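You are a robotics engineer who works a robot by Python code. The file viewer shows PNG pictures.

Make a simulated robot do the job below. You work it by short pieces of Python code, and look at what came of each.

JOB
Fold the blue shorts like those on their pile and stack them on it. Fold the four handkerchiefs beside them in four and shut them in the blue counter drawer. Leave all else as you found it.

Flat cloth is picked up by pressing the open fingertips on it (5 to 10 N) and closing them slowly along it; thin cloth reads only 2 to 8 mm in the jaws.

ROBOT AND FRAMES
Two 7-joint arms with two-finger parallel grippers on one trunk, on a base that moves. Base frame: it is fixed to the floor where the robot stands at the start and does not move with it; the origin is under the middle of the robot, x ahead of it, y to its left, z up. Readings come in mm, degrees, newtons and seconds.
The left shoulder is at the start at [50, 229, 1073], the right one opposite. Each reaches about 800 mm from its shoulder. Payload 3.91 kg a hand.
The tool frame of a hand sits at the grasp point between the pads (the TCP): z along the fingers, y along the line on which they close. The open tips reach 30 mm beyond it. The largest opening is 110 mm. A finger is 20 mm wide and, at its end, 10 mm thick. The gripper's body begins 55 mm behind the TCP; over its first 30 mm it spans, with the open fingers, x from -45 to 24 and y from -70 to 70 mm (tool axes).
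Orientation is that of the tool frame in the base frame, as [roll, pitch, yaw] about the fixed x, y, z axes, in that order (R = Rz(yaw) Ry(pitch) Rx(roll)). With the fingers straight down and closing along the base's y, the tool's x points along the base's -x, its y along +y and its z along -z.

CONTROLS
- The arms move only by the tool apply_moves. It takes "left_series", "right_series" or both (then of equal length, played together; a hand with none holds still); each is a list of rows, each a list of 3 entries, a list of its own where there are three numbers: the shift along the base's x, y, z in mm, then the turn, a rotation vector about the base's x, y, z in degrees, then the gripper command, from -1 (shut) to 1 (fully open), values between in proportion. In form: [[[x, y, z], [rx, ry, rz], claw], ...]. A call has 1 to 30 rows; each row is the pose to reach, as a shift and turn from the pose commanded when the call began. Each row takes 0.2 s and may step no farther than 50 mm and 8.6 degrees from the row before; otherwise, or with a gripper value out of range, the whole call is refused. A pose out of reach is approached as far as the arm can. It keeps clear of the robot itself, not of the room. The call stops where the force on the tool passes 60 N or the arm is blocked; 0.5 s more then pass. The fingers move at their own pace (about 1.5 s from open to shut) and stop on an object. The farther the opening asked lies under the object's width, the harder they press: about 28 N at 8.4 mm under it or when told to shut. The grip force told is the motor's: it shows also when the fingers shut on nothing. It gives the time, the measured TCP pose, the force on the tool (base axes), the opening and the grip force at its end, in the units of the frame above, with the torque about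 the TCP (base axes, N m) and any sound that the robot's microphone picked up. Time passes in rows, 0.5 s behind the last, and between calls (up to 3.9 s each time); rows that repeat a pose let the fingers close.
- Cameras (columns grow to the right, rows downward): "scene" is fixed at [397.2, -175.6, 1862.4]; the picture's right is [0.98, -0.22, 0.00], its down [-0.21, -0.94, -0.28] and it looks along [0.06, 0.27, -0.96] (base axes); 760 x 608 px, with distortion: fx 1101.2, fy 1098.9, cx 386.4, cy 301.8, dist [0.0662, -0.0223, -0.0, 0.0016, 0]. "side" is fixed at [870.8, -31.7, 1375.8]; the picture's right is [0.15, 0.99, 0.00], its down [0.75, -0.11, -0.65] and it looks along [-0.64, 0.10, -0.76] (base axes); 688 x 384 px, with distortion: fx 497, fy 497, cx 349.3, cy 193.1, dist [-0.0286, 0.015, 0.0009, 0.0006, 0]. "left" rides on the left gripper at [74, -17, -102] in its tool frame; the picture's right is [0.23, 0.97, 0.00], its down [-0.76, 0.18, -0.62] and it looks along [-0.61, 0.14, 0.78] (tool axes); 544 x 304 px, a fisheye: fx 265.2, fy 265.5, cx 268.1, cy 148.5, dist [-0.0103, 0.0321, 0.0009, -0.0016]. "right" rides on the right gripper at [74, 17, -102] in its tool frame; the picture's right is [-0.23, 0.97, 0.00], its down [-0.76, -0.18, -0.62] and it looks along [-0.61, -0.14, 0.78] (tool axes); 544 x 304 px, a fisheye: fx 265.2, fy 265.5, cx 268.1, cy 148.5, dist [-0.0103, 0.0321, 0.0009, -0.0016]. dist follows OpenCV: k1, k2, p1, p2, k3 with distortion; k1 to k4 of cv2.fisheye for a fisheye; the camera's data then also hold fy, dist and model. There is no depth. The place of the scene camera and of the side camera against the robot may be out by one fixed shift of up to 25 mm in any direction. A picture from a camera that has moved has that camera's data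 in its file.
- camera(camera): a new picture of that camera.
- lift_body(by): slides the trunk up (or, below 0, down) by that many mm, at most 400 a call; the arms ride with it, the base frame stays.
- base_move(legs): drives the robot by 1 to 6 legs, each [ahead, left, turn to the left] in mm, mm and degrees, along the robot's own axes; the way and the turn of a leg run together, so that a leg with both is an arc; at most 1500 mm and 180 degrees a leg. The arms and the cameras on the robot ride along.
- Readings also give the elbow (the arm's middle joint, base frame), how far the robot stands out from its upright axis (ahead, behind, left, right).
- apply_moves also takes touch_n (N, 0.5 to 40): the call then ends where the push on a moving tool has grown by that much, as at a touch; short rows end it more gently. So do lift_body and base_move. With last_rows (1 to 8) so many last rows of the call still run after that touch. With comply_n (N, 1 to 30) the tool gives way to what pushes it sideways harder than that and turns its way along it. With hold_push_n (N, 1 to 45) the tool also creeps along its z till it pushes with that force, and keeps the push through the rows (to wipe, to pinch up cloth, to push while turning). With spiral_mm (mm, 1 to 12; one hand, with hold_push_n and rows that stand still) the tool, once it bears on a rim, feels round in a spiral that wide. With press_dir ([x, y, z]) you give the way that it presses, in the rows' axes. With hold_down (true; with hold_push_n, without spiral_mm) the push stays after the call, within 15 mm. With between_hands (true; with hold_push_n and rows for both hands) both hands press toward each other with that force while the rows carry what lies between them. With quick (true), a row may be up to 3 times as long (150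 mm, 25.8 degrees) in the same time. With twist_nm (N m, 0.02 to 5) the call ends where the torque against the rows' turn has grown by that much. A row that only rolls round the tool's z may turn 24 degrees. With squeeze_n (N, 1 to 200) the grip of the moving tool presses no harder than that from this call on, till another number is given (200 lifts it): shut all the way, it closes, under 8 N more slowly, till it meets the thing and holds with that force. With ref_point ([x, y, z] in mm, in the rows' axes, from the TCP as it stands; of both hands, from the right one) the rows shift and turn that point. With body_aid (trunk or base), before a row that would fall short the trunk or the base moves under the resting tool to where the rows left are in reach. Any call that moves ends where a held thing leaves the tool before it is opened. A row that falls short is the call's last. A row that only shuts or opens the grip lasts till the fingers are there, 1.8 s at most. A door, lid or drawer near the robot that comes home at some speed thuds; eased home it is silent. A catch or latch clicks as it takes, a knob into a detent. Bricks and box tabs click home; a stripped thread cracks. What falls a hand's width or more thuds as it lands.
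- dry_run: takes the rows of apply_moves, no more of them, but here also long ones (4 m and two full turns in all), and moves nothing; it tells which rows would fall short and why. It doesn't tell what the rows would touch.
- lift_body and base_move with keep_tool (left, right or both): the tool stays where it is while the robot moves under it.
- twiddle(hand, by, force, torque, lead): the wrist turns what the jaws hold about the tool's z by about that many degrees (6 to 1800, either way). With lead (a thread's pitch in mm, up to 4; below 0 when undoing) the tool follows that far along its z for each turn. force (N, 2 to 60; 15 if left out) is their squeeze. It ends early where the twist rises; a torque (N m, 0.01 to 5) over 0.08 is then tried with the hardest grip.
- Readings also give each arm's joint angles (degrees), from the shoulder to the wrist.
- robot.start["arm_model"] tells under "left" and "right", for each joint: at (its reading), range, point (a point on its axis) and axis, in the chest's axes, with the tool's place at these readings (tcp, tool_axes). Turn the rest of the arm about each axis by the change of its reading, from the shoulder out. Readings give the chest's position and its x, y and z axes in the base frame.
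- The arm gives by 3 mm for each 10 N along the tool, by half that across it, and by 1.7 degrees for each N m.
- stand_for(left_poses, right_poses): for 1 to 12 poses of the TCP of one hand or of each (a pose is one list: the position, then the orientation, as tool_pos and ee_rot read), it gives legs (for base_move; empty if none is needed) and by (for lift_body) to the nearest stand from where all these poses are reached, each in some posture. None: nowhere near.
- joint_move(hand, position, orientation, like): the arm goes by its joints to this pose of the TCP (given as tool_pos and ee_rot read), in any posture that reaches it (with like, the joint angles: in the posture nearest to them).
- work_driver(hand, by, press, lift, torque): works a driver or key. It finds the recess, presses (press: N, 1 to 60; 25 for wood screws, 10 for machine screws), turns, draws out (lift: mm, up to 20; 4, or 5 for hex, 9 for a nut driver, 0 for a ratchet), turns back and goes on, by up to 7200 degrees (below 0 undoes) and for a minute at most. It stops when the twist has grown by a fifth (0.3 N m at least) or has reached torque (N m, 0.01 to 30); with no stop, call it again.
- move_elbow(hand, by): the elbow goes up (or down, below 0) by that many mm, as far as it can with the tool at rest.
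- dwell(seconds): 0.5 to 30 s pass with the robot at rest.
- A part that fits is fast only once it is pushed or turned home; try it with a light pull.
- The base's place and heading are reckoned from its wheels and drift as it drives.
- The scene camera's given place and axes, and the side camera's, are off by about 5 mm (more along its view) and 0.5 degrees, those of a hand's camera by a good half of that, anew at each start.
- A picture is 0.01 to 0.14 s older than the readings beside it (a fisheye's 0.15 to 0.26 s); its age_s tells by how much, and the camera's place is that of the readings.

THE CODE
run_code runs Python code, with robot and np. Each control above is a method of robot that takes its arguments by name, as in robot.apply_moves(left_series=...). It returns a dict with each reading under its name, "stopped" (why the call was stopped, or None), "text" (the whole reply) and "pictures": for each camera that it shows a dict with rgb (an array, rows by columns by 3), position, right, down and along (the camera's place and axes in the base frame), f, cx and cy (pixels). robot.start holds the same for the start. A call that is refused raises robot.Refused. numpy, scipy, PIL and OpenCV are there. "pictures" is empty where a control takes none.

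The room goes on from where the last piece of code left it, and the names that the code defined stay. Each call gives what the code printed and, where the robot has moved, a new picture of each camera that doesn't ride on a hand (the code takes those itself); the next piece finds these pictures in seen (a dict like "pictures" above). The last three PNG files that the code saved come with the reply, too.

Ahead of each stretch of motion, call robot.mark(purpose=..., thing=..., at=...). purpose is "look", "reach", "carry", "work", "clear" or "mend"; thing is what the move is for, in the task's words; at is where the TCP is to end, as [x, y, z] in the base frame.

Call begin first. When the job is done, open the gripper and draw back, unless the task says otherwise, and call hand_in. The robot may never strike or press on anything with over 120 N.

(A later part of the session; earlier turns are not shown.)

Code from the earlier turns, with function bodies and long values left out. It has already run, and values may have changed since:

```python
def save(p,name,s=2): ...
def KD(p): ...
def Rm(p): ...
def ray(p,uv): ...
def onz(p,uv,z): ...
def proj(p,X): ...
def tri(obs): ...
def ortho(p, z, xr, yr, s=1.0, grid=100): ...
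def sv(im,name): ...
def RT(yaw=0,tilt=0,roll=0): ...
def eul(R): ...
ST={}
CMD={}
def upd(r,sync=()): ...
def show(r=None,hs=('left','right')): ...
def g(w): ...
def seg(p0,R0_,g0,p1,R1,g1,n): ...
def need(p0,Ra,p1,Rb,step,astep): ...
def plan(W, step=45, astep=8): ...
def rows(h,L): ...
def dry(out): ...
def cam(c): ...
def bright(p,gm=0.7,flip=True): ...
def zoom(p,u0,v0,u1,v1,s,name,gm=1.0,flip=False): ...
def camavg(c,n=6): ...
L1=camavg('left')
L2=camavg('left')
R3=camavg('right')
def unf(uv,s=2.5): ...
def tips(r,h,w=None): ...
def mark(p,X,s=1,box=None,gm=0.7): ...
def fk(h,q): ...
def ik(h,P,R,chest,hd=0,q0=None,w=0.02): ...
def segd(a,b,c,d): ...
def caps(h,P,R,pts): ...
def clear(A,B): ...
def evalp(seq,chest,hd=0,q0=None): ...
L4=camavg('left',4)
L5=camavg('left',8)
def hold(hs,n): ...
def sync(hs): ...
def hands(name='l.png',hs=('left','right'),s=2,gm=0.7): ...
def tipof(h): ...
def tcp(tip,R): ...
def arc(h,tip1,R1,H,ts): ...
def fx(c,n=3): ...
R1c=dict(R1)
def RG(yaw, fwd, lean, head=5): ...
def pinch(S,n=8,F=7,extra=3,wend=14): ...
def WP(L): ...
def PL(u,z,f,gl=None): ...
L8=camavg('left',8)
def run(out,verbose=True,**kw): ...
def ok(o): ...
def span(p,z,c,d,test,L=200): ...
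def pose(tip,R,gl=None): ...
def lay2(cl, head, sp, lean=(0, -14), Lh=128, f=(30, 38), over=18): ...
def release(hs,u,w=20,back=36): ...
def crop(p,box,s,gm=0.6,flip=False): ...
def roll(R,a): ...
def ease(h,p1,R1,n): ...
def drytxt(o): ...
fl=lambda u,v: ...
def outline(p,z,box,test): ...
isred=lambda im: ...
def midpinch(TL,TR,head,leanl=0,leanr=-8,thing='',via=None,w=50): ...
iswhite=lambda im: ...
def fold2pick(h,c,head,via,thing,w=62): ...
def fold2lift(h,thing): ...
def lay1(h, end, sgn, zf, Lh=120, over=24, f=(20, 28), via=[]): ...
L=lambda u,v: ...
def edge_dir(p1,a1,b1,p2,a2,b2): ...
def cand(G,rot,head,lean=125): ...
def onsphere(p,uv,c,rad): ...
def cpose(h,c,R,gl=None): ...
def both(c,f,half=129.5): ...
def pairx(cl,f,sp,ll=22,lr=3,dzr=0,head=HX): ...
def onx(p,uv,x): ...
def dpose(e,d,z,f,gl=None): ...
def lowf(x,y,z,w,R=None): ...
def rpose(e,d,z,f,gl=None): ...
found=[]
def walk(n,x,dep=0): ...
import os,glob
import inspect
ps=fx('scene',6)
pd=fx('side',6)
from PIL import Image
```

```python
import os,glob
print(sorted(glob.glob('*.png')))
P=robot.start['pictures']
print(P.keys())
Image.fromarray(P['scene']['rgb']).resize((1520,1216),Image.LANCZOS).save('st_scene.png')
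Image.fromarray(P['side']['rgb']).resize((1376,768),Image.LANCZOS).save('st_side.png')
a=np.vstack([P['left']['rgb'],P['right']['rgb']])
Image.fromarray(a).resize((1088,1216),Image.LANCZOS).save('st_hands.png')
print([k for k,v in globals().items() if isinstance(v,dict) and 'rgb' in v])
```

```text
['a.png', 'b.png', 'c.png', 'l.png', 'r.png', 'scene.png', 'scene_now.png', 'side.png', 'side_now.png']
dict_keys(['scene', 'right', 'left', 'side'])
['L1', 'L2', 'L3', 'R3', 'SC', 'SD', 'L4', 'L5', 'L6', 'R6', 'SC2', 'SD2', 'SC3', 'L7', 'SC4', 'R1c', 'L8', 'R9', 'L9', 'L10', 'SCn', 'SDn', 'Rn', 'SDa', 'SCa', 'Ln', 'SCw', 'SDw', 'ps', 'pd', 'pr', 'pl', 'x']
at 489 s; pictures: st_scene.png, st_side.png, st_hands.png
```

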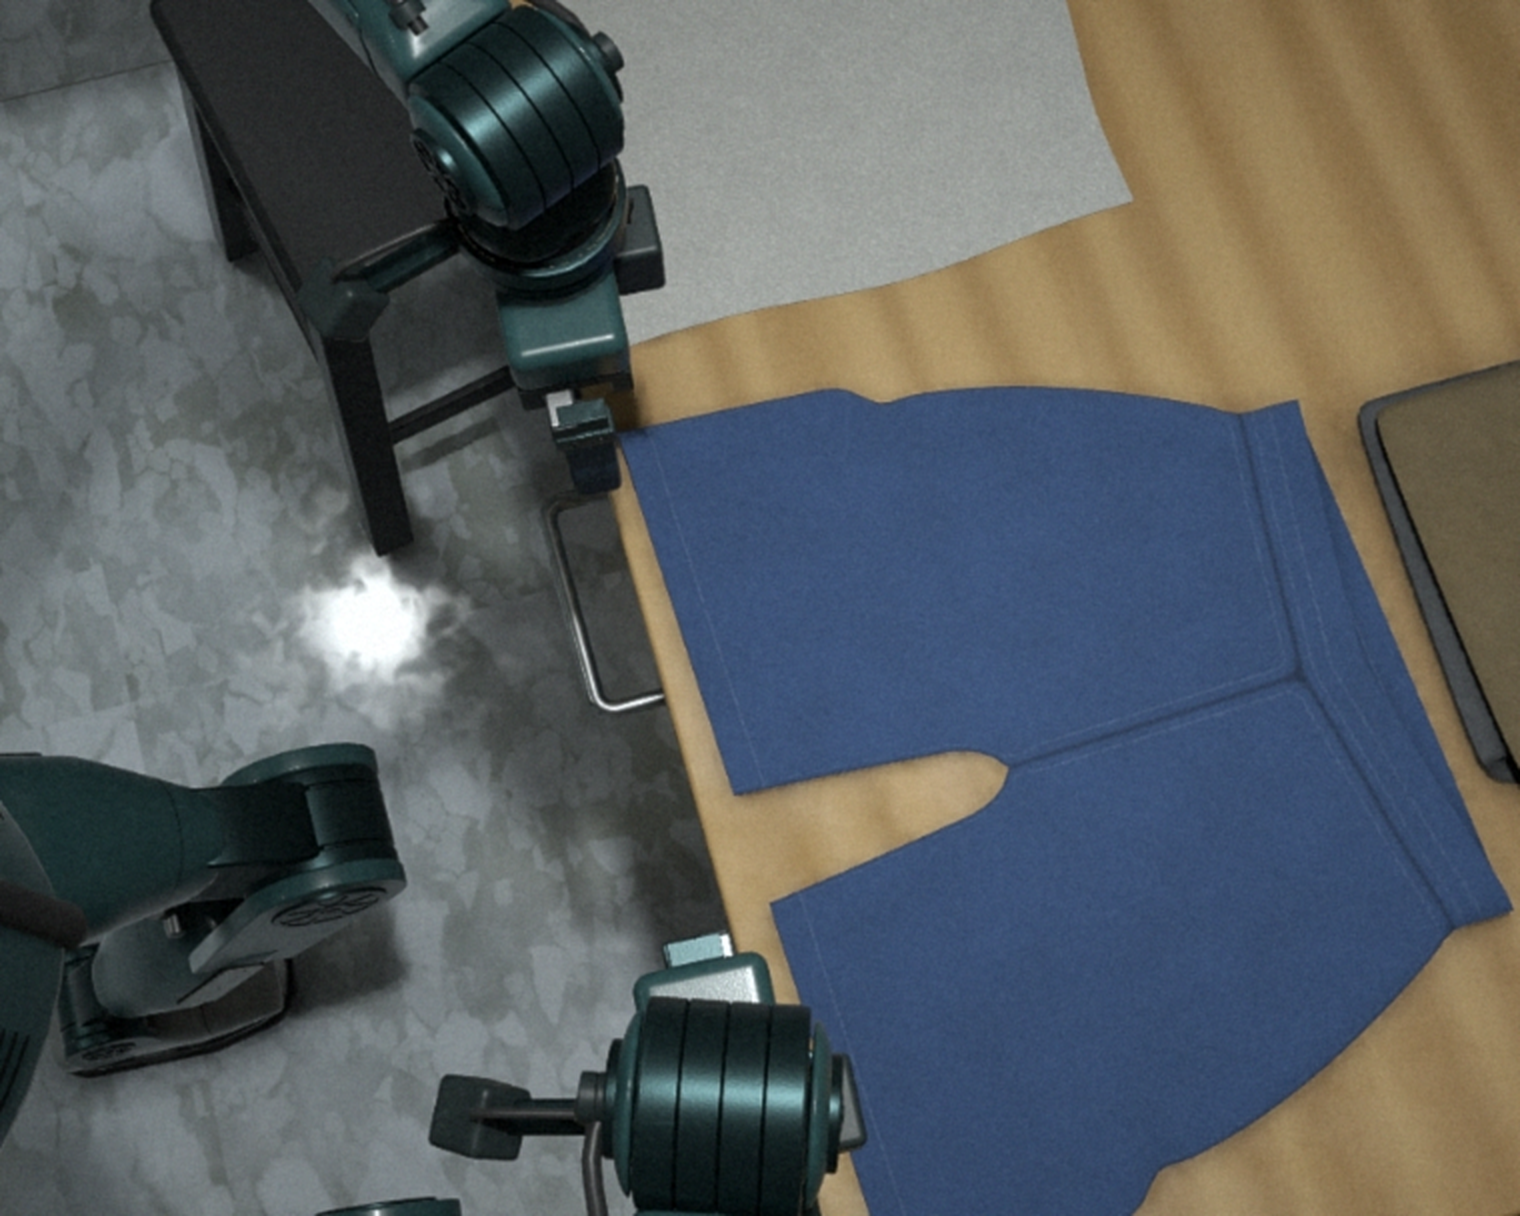

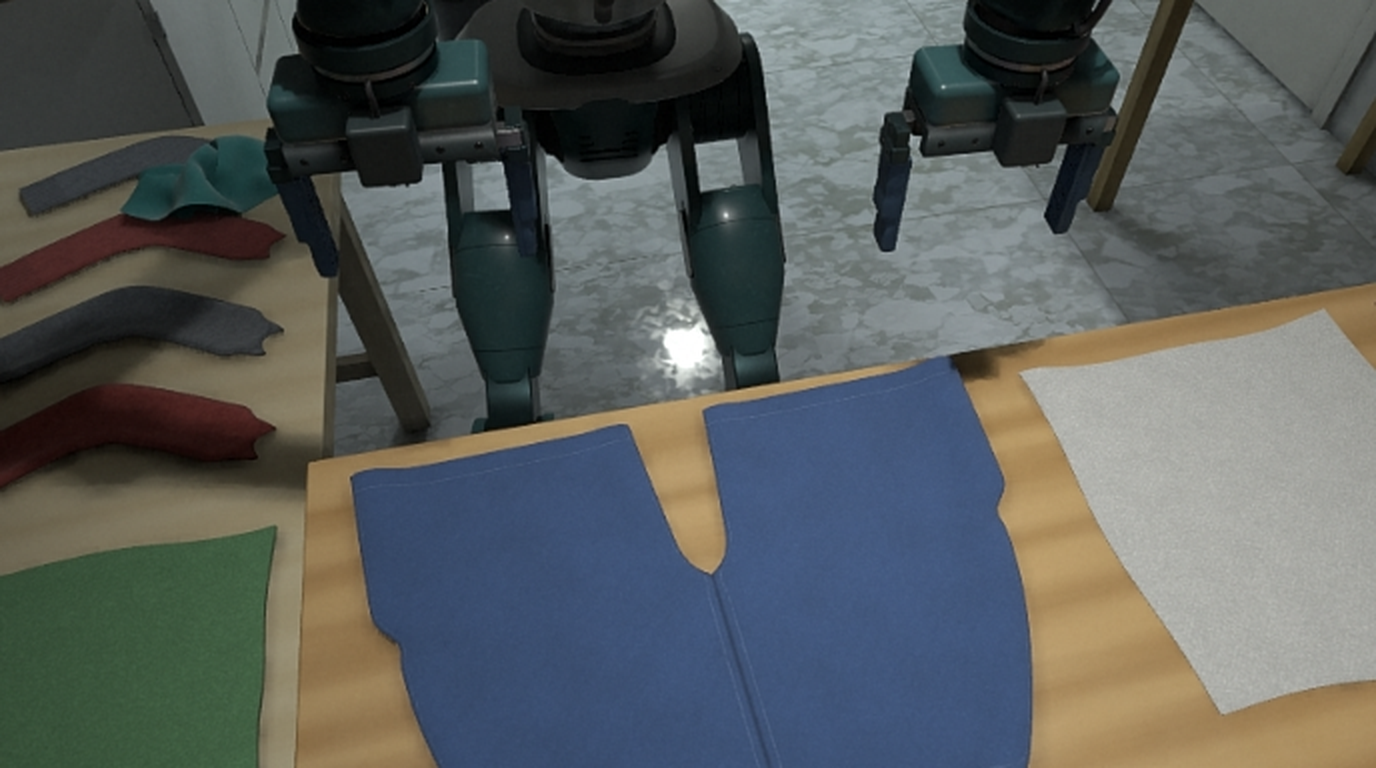

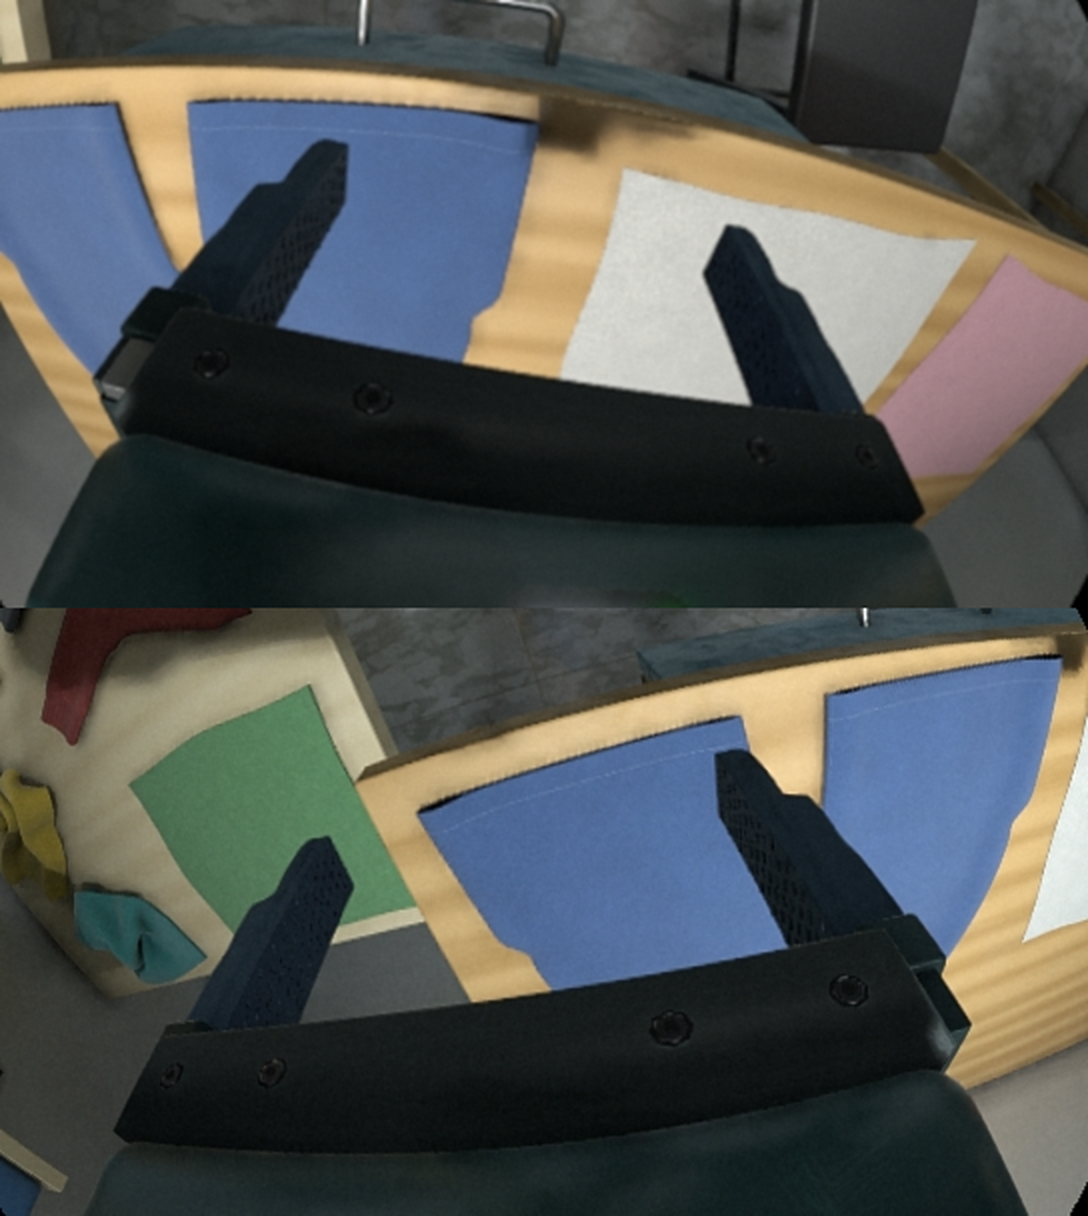

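```python
def mont(keys,name,s=2,gm=0.75,cols=2):
    ims=[]
    for k in keys:
        p=globals()[k] if isinstance(k,str) else k
        a=np.clip(np.array(p['rgb'],float),0,255)/255
        a=(a**gm*255).astype(np.uint8)
        im=Image.fromarray(a).resize((int(544*s),int(304*s)),Image.LANCZOS)
        ims.append(np.array(im))
        print(k if isinstance(k,str) else '',np.round(p['position']),np.round(p['along'],2))
    while len(ims)%cols: ims.append(np.zeros_like(ims[0]))
    rows=[np.hstack(ims[i:i+cols]) for i in range(0,len(ims),cols)]
    Image.fromarray(np.vstack(rows)).save(name)
mont(['L1','L2','L3','L4','L5','L6'],'a.png',s=1.7)
mont(['R3','R6','R1c','R9','Rn','pr'],'b.png',s=1.7)
mont(['L7','L8','L9','L10','Ln','pl'],'c.png',s=1.7)
```

```text
L1 [ 373.  451. 1281.] [ 0.78  0.14 -0.6 ]
L2 [ 409.  425. 1275.] [-0.08  0.76 -0.64]
L3 [ 428.  424. 1277.] [-0.22  0.91 -0.34]
L4 [ 616.  482. 1278.] [-0.22  0.91 -0.34]
L5 [ 695.  474. 1081.] [ 0.21  0.69 -0.69]
L6 [624. 110. 929.] [ 0.84  0.22 -0.5 ]
R3 [ 360. -276. 1269.] [-0.25 -0.61 -0.75]
R6 [371. 210. 965.] [ 0.57 -0.09 -0.81]
R1c [ 499.   -3. 1239.] [ 0.73 -0.14 -0.67]
R9 [ 157.  -35. 1114.] [ 0.67 -0.14 -0.73]
Rn [ 527.  105. 1315.] [ 0.42 -0.3  -0.85]
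pr [207. 148. 832.] [ 0.58  0.4  -0.71]
L7 [ 596.  181. 1029.] [ 0.84  0.14 -0.53]
L8 [ 658.  575. 1006.] [ 0.62  0.52 -0.59]
L9 [136. 354. 889.] [ 0.94 -0.22 -0.27]
L10 [200. 241. 843.] [ 0.69 -0.56 -0.46]
Ln [451. 250. 975.] [ 0.73 -0.66  0.17]
pl [ 494.  662. 1016.] [ 0.18 -0.6  -0.78]
at 489 s; pictures: a.png, b.png, c.png
```

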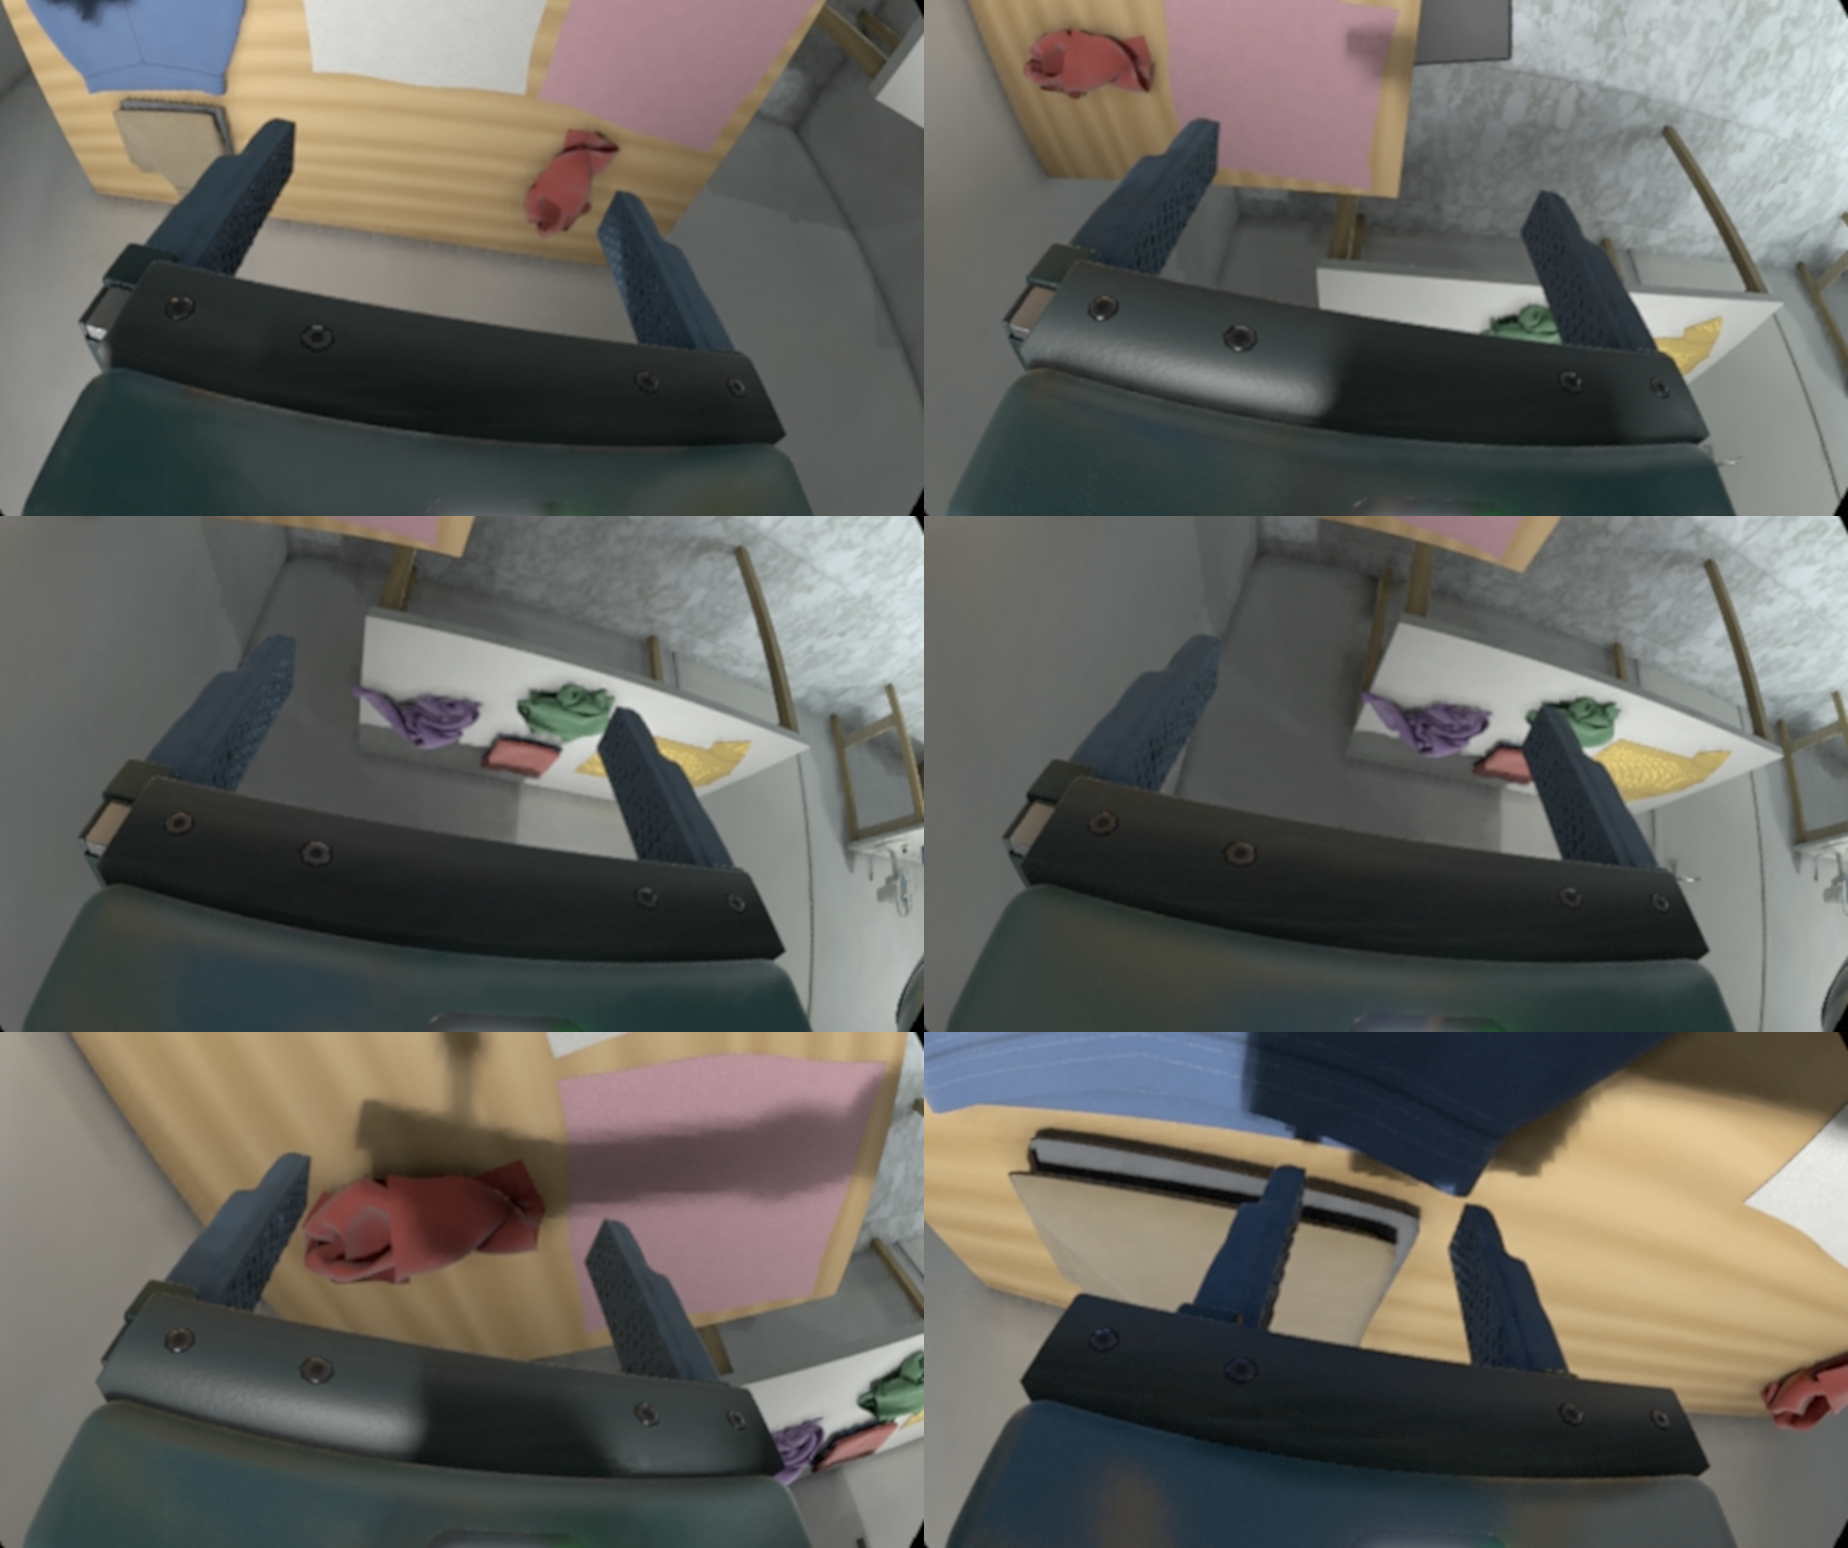

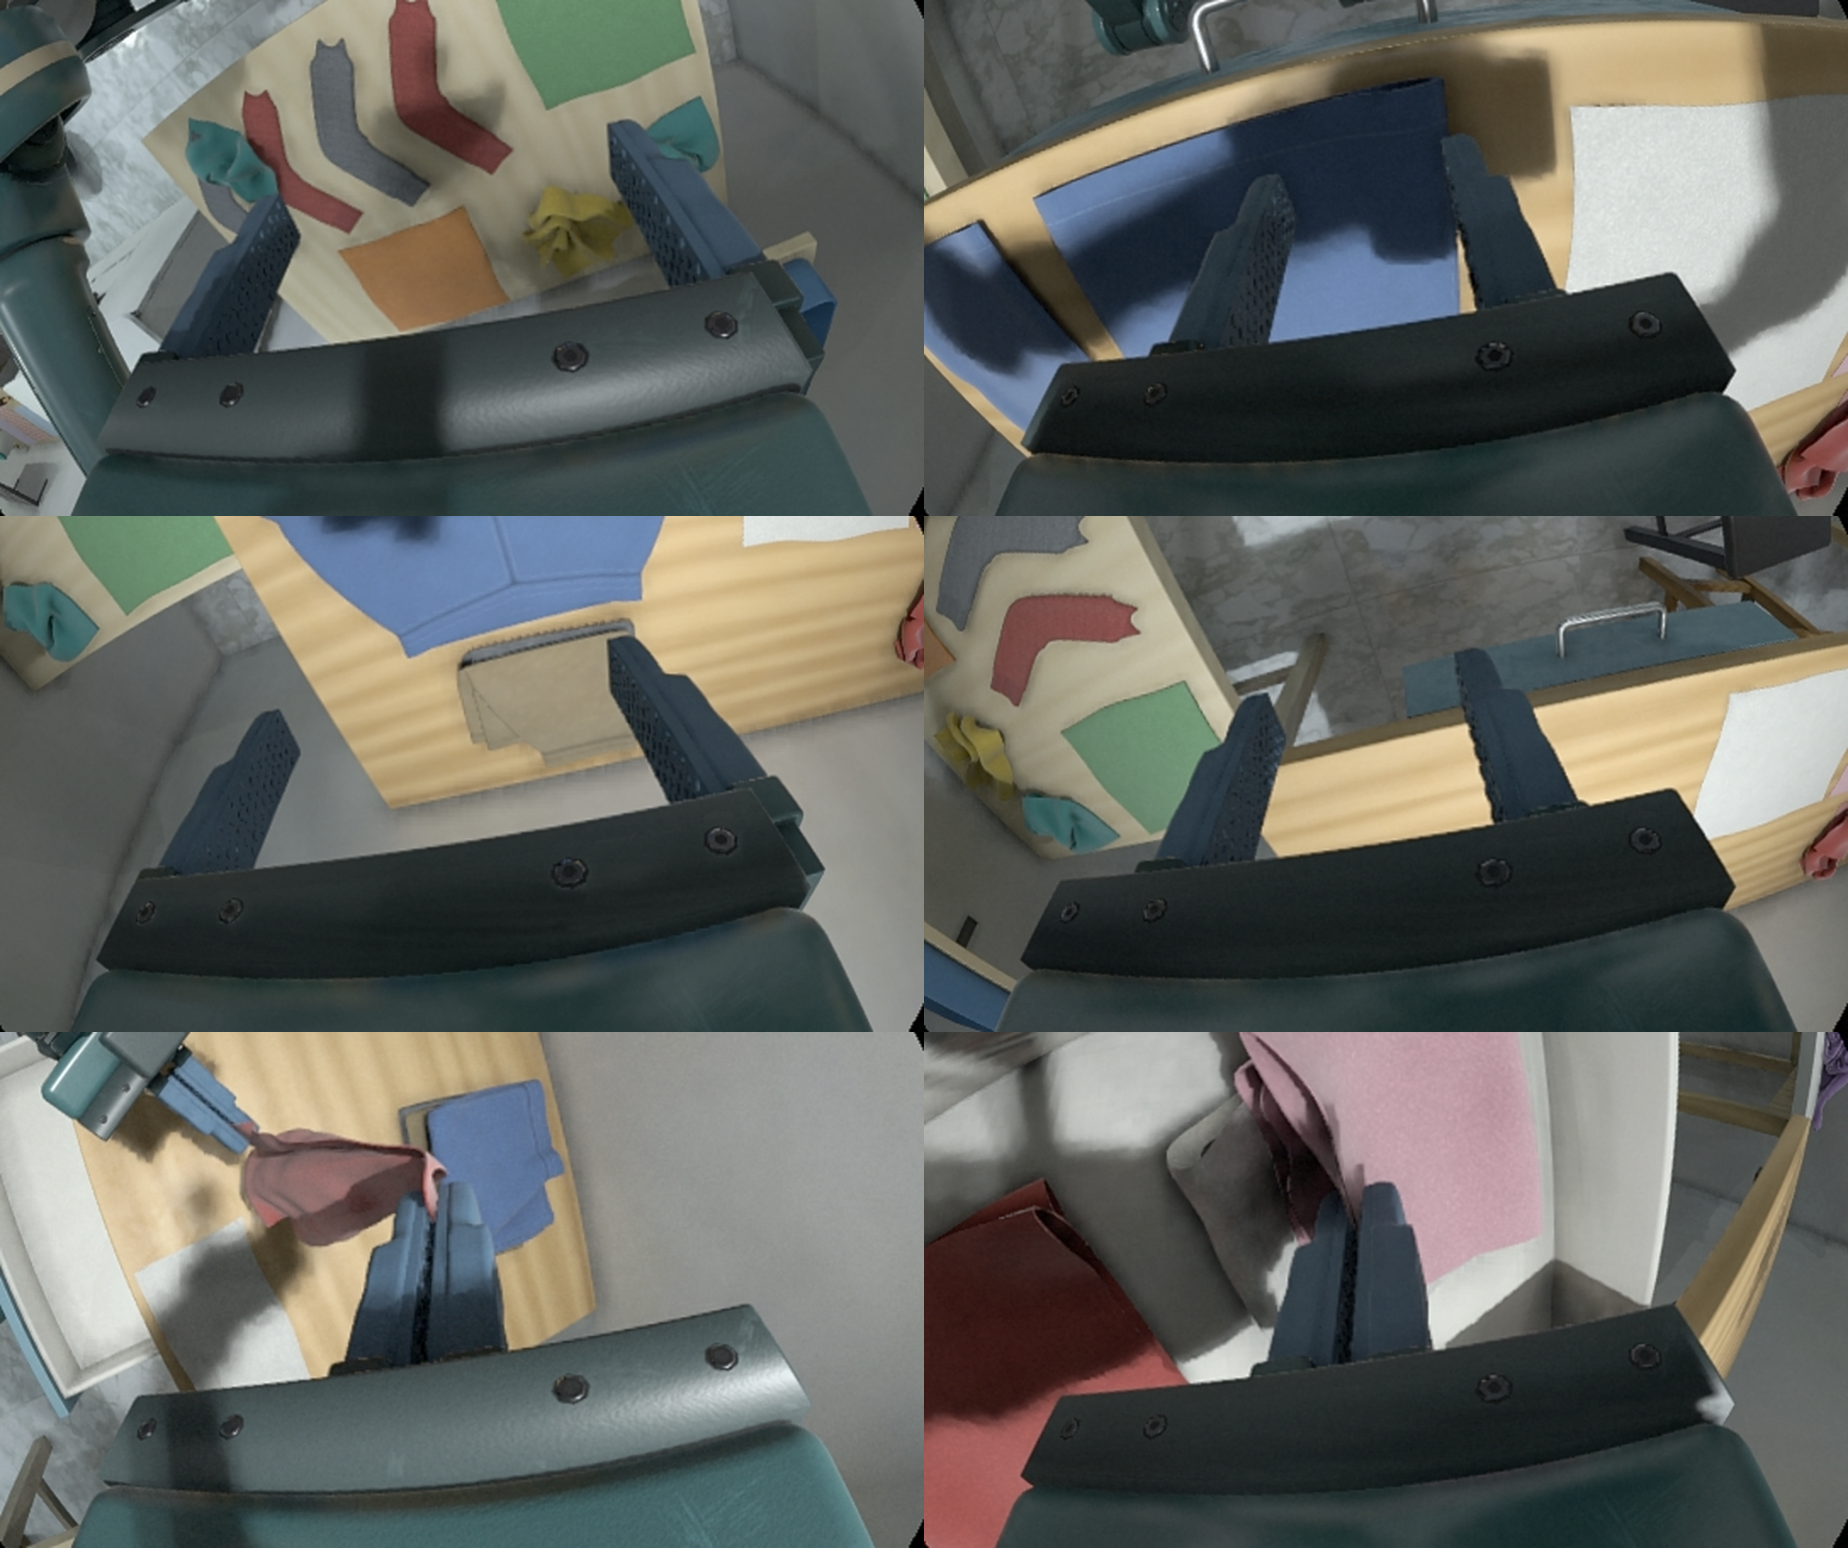

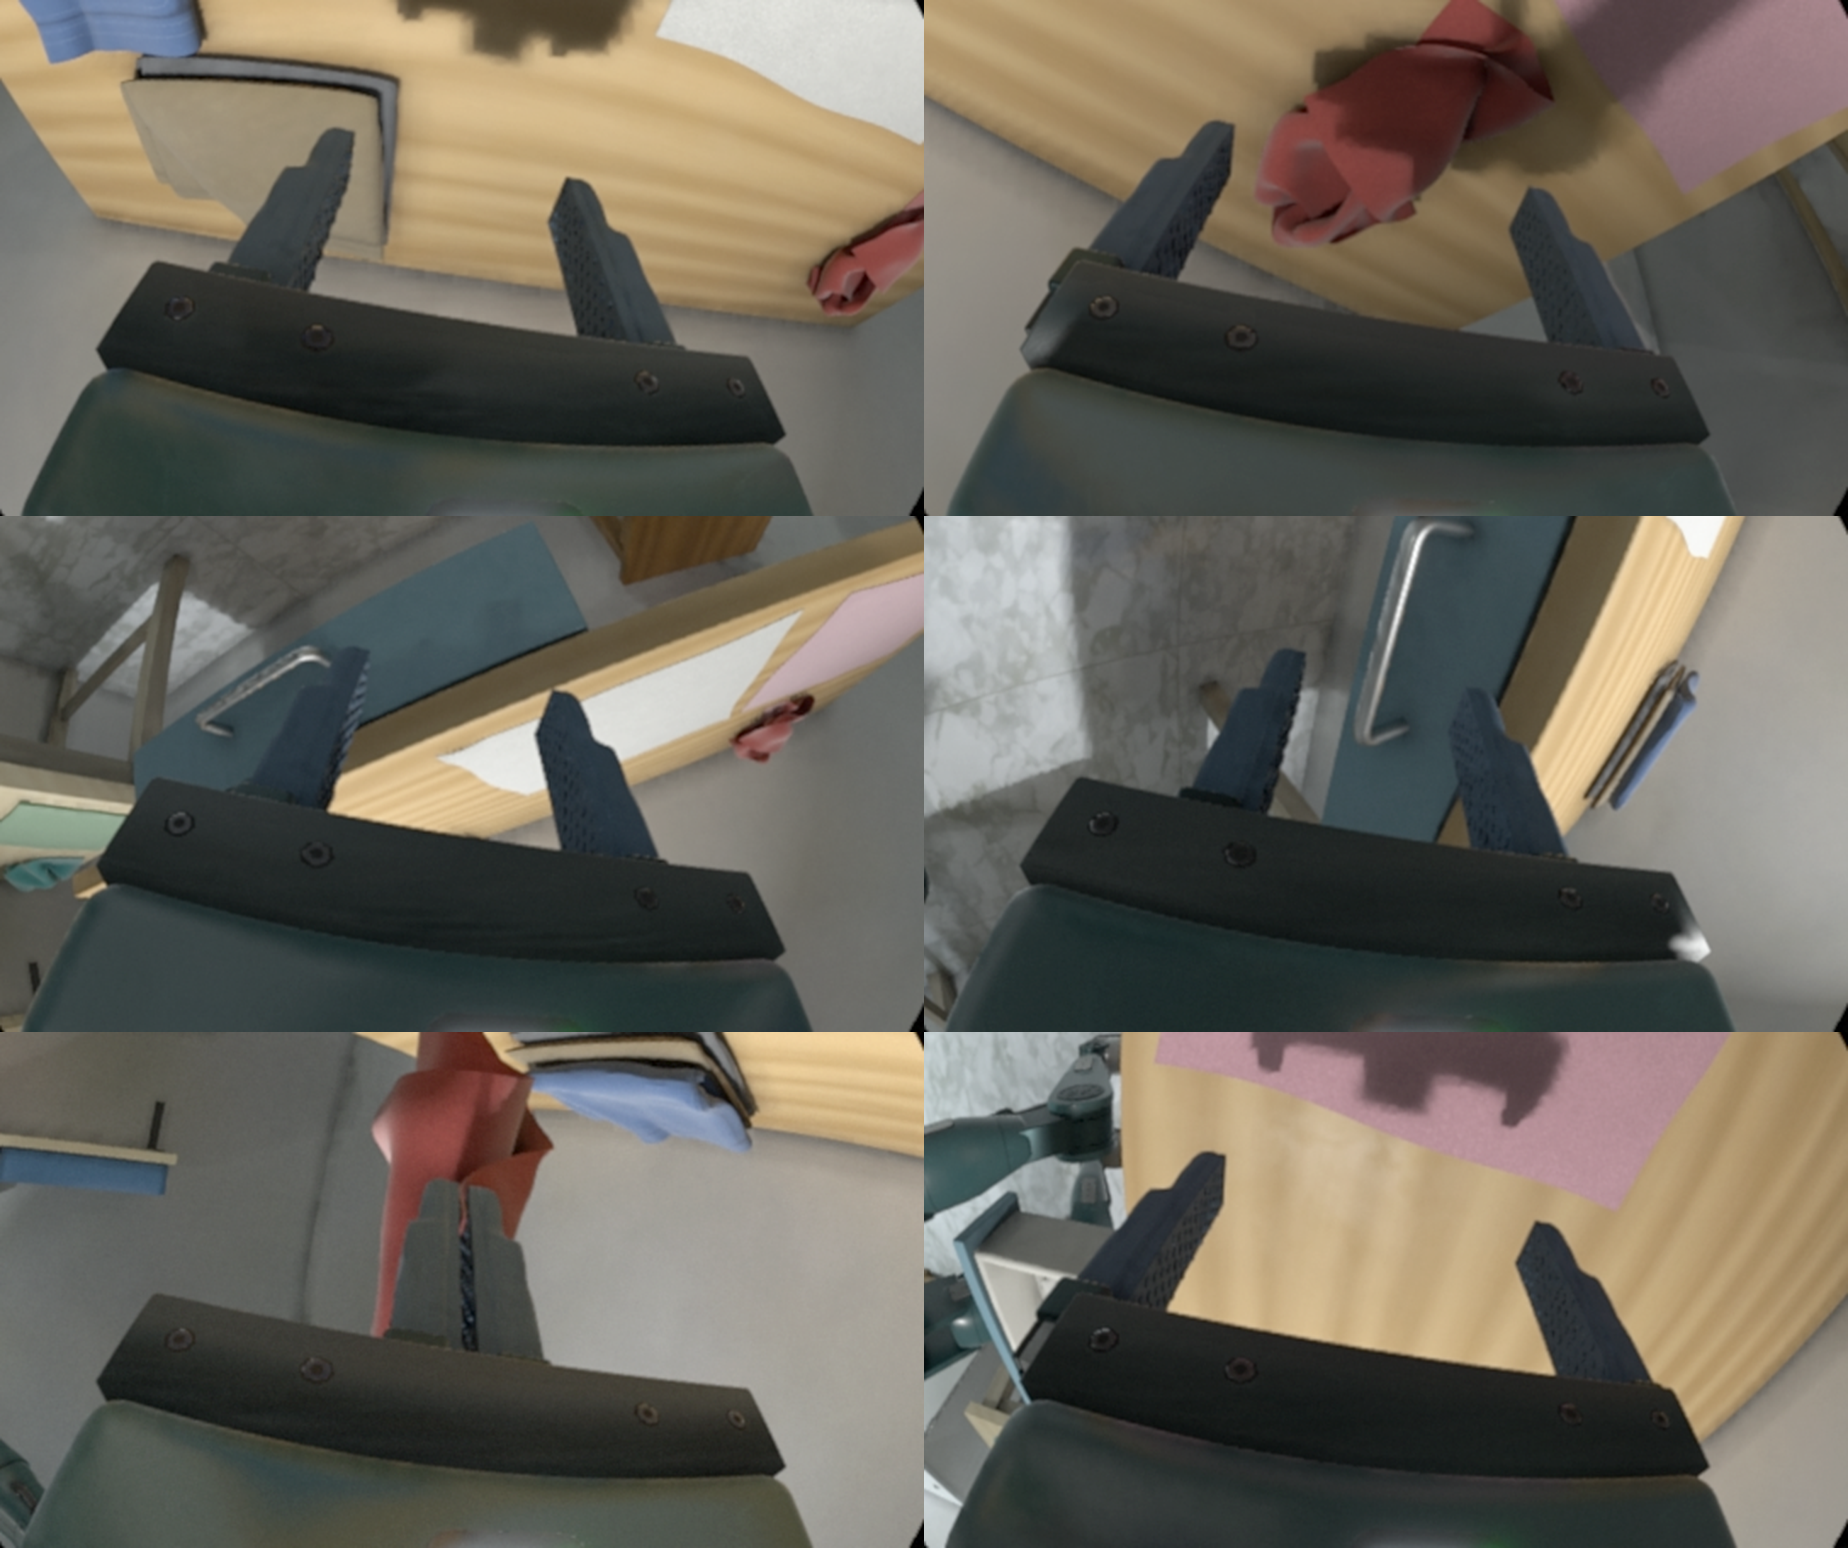

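```python
pd=fx('side',16)
def cr(p,box,s,gm=0.7):
    a=np.clip(np.array(p['rgb'],float),0,255)[box[1]:box[3],box[0]:box[2]]/255
    a=(a**gm*255).astype(np.uint8)
    return np.array(Image.fromarray(a).resize(((box[2]-box[0])*s,(box[3]-box[1])*s),Image.BICUBIC))
box=(40,50,175,140)
A=cr(pd,box,7); B=cr(P['side'],box,7)
Image.fromarray(np.vstack([A,B])).save('a.png')
C=cr(R3,(90,50,190,150),8); D=cr(R3,(340,35,440,135),8); E=cr(R3,(290,85,390,185),8); F=cr(R1c,(0,10,100,110),8)
Image.fromarray(np.vstack([np.hstack([C,D]),np.hstack([E,F])])).save('b.png')
im=ortho(R3,665,(-350,750),(-950,-250),s=1.3,grid=100)
sv(im,'c.png')
```

```text
at 489 s; pictures: a.png, b.png, c.png
```

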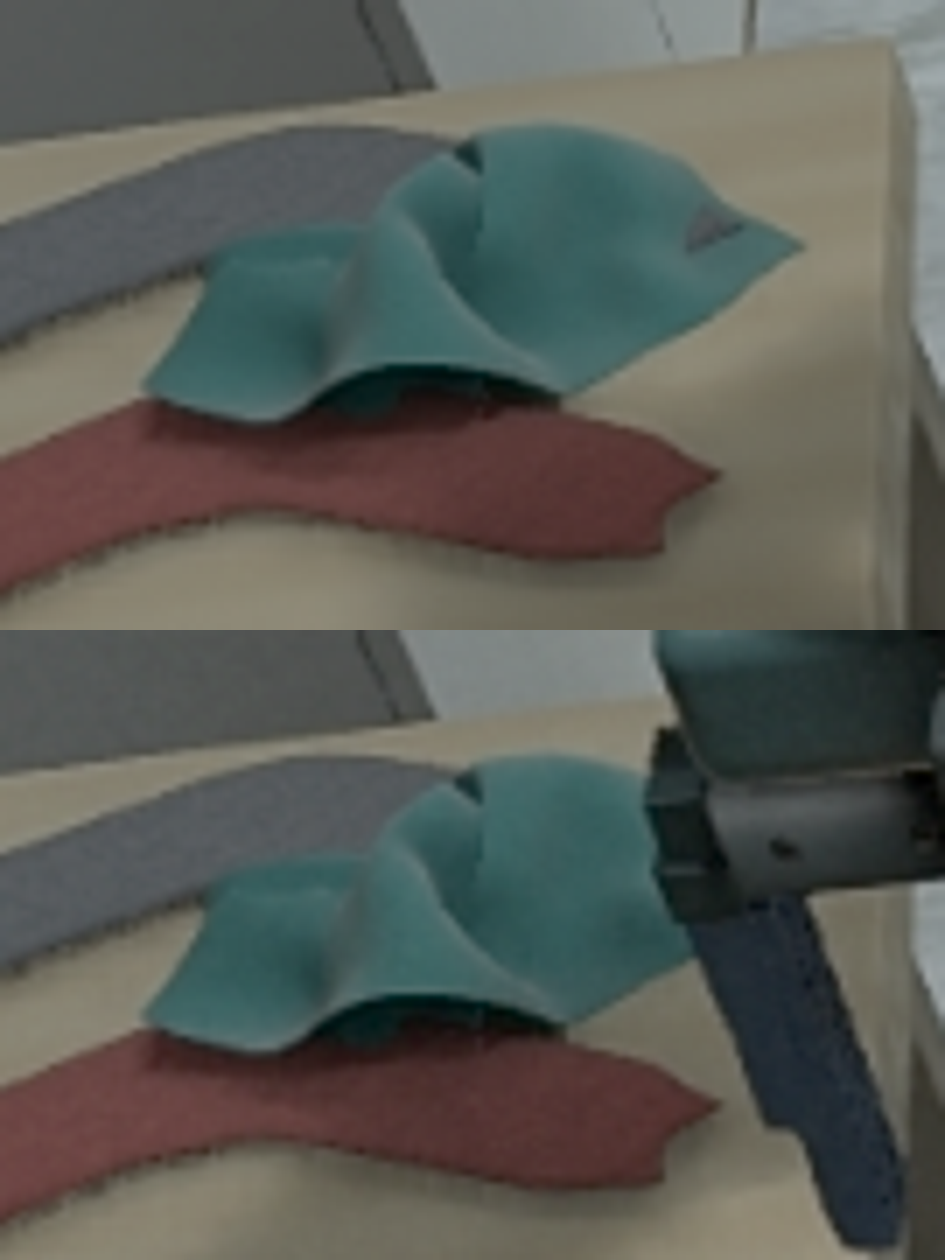

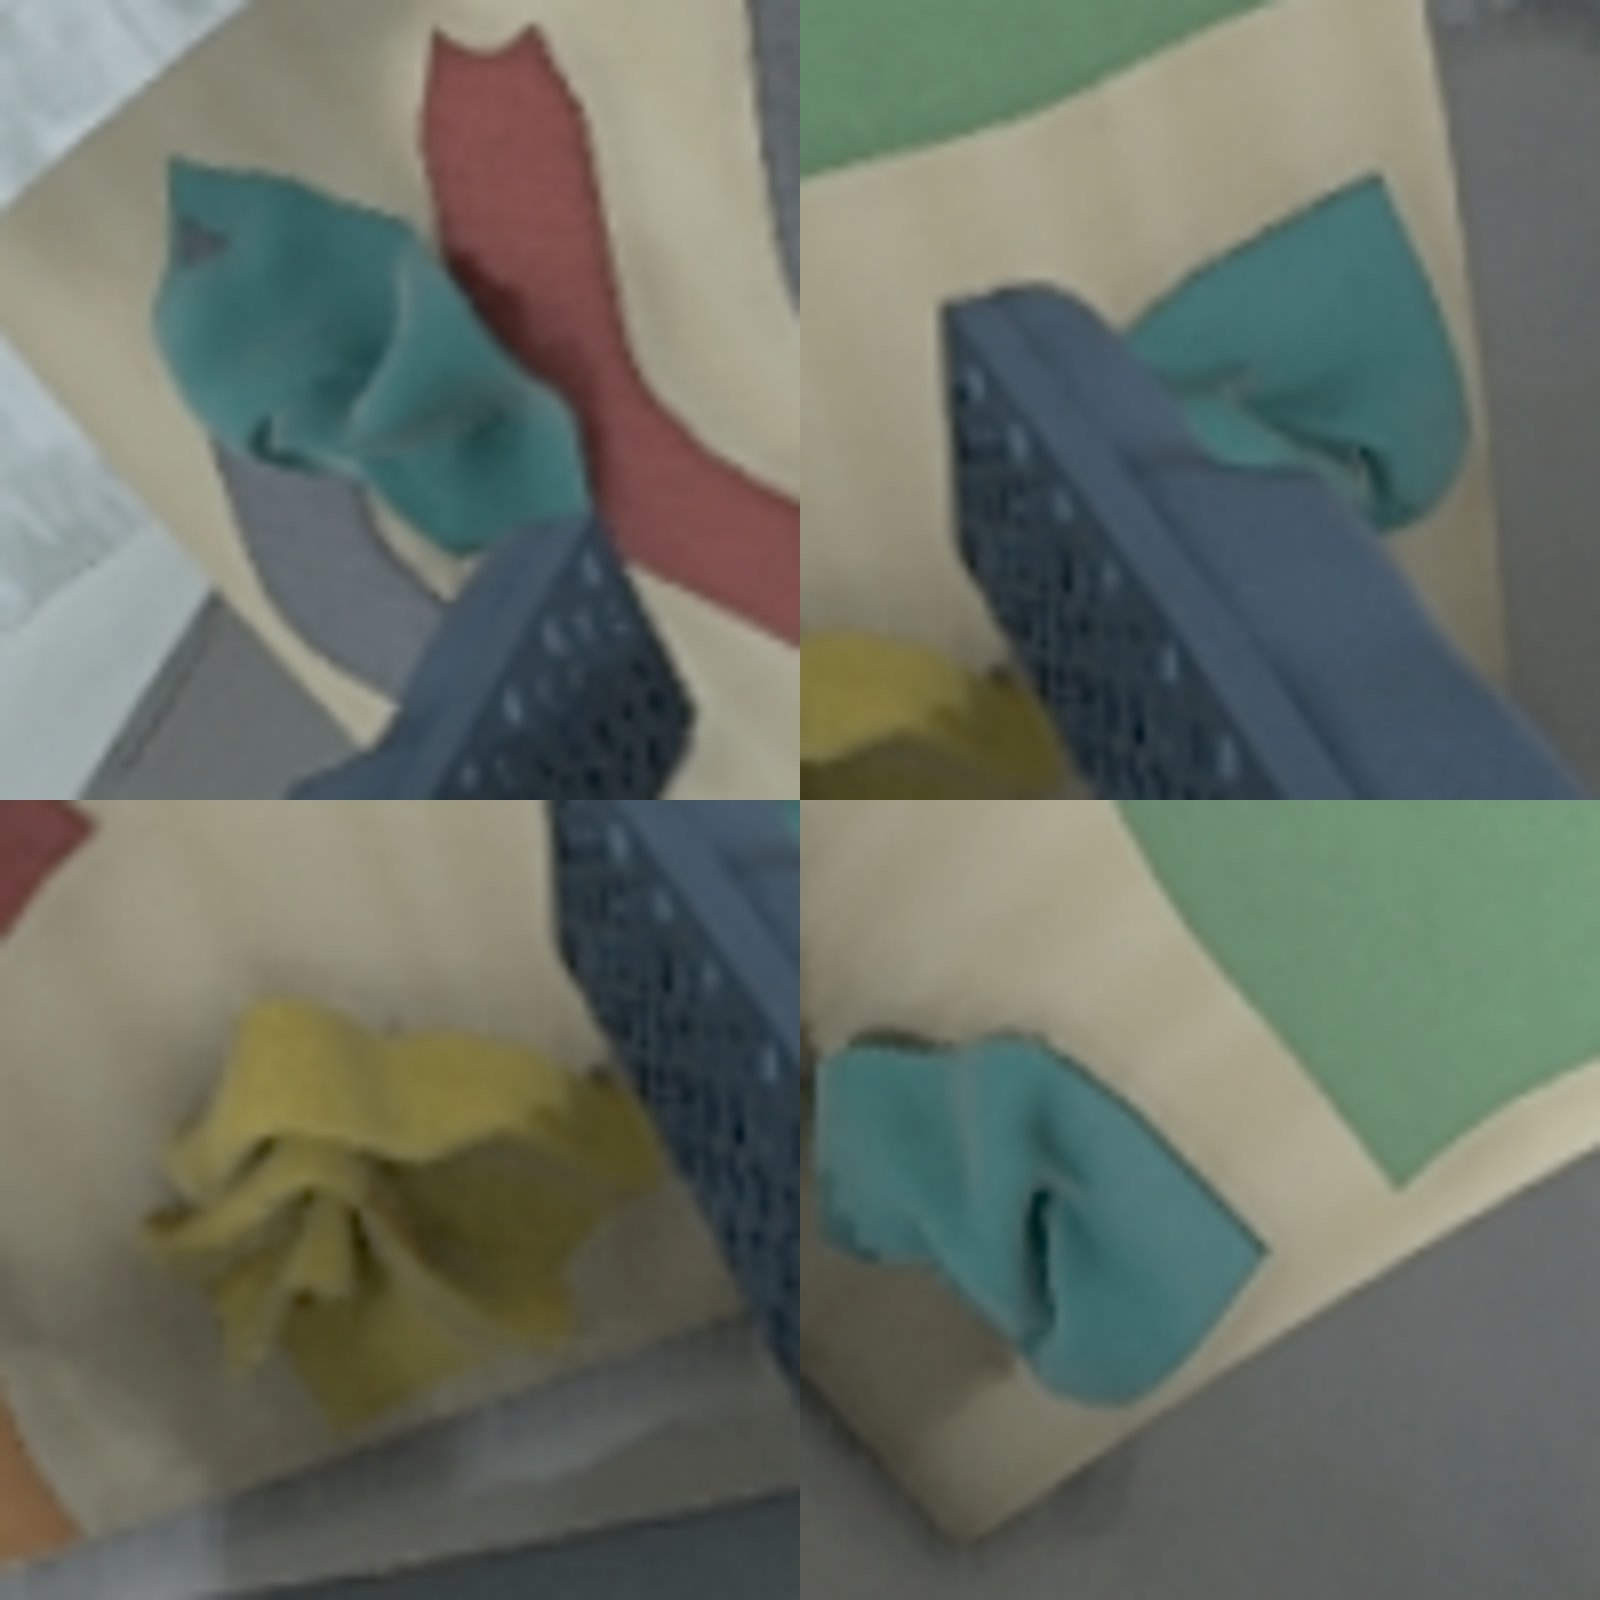

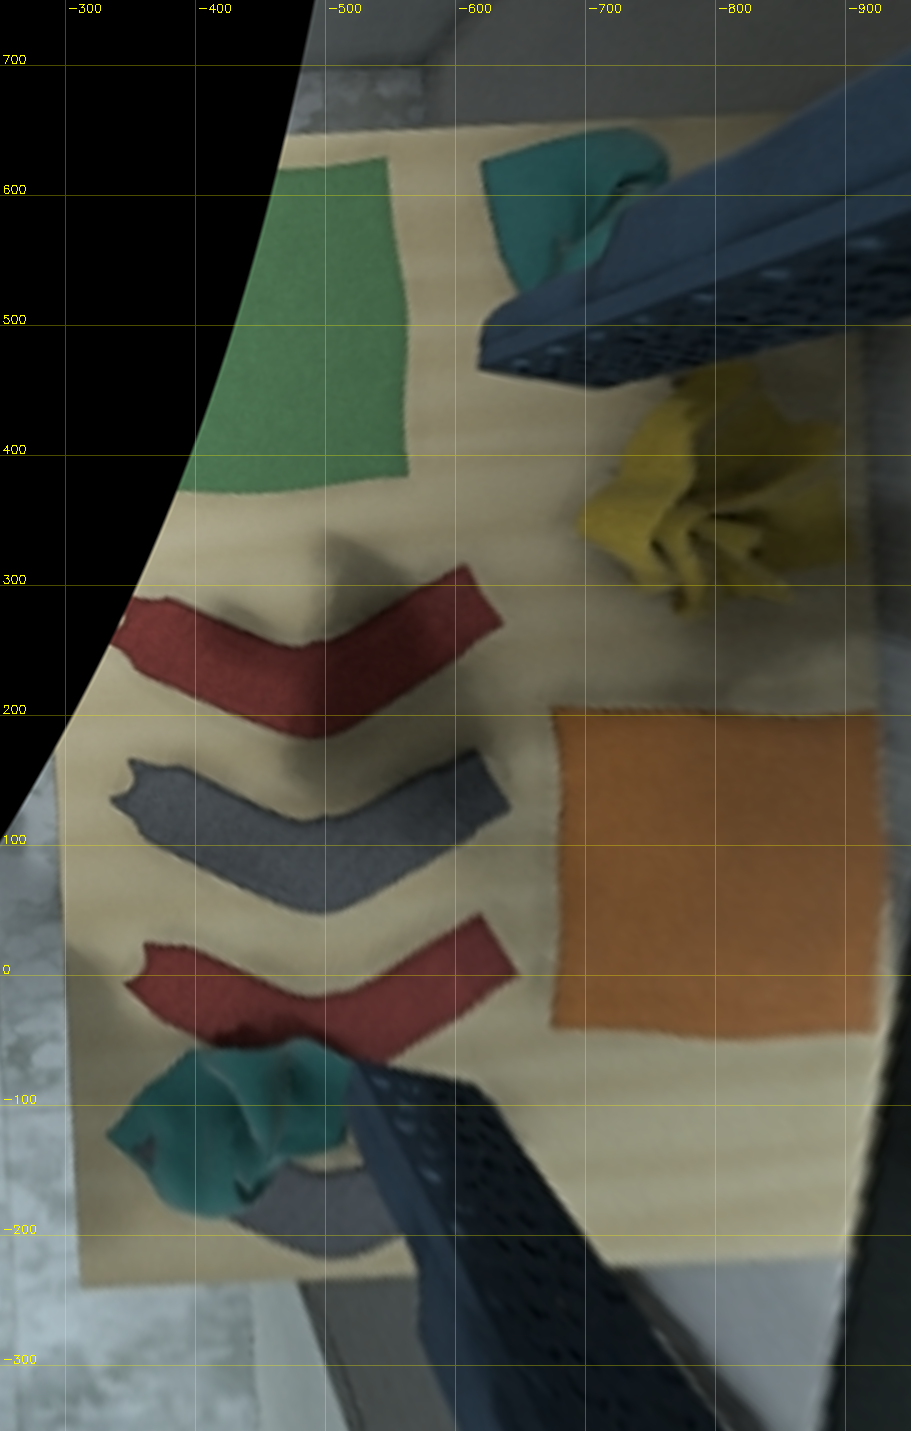

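```python
pl=camavg('left',4); pr=camavg('right',4)
mont([pl,pr],'a.png',s=2.5,cols=1)
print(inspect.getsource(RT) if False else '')
print(CMD)
print({k:v for k,v in ST.items() if k not in('pictures','text')})
```

```text
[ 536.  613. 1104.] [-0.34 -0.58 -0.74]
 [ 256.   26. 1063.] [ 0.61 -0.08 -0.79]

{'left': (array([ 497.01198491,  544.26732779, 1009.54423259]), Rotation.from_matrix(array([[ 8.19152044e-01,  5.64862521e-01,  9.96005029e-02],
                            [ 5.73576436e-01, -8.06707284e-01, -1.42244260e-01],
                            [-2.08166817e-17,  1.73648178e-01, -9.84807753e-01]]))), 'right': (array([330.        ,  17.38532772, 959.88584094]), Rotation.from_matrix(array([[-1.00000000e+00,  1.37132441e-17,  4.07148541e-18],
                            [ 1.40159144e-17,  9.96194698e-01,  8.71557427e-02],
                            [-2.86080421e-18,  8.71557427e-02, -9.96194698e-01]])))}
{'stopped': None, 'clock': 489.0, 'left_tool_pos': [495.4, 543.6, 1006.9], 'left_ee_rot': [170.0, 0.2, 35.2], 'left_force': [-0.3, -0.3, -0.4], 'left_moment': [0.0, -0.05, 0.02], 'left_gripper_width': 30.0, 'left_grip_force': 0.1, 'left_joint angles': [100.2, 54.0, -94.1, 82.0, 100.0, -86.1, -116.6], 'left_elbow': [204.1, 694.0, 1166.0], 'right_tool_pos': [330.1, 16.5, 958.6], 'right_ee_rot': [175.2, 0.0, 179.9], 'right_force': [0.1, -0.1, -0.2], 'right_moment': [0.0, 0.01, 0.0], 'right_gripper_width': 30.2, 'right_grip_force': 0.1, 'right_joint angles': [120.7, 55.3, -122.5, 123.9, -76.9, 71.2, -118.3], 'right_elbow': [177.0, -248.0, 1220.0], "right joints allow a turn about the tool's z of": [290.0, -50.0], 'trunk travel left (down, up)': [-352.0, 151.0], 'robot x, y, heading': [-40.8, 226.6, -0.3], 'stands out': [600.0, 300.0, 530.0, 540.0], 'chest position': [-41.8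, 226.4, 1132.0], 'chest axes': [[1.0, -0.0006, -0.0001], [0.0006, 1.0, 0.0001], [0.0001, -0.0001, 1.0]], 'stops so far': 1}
at 489 s; pictures: a.png
```

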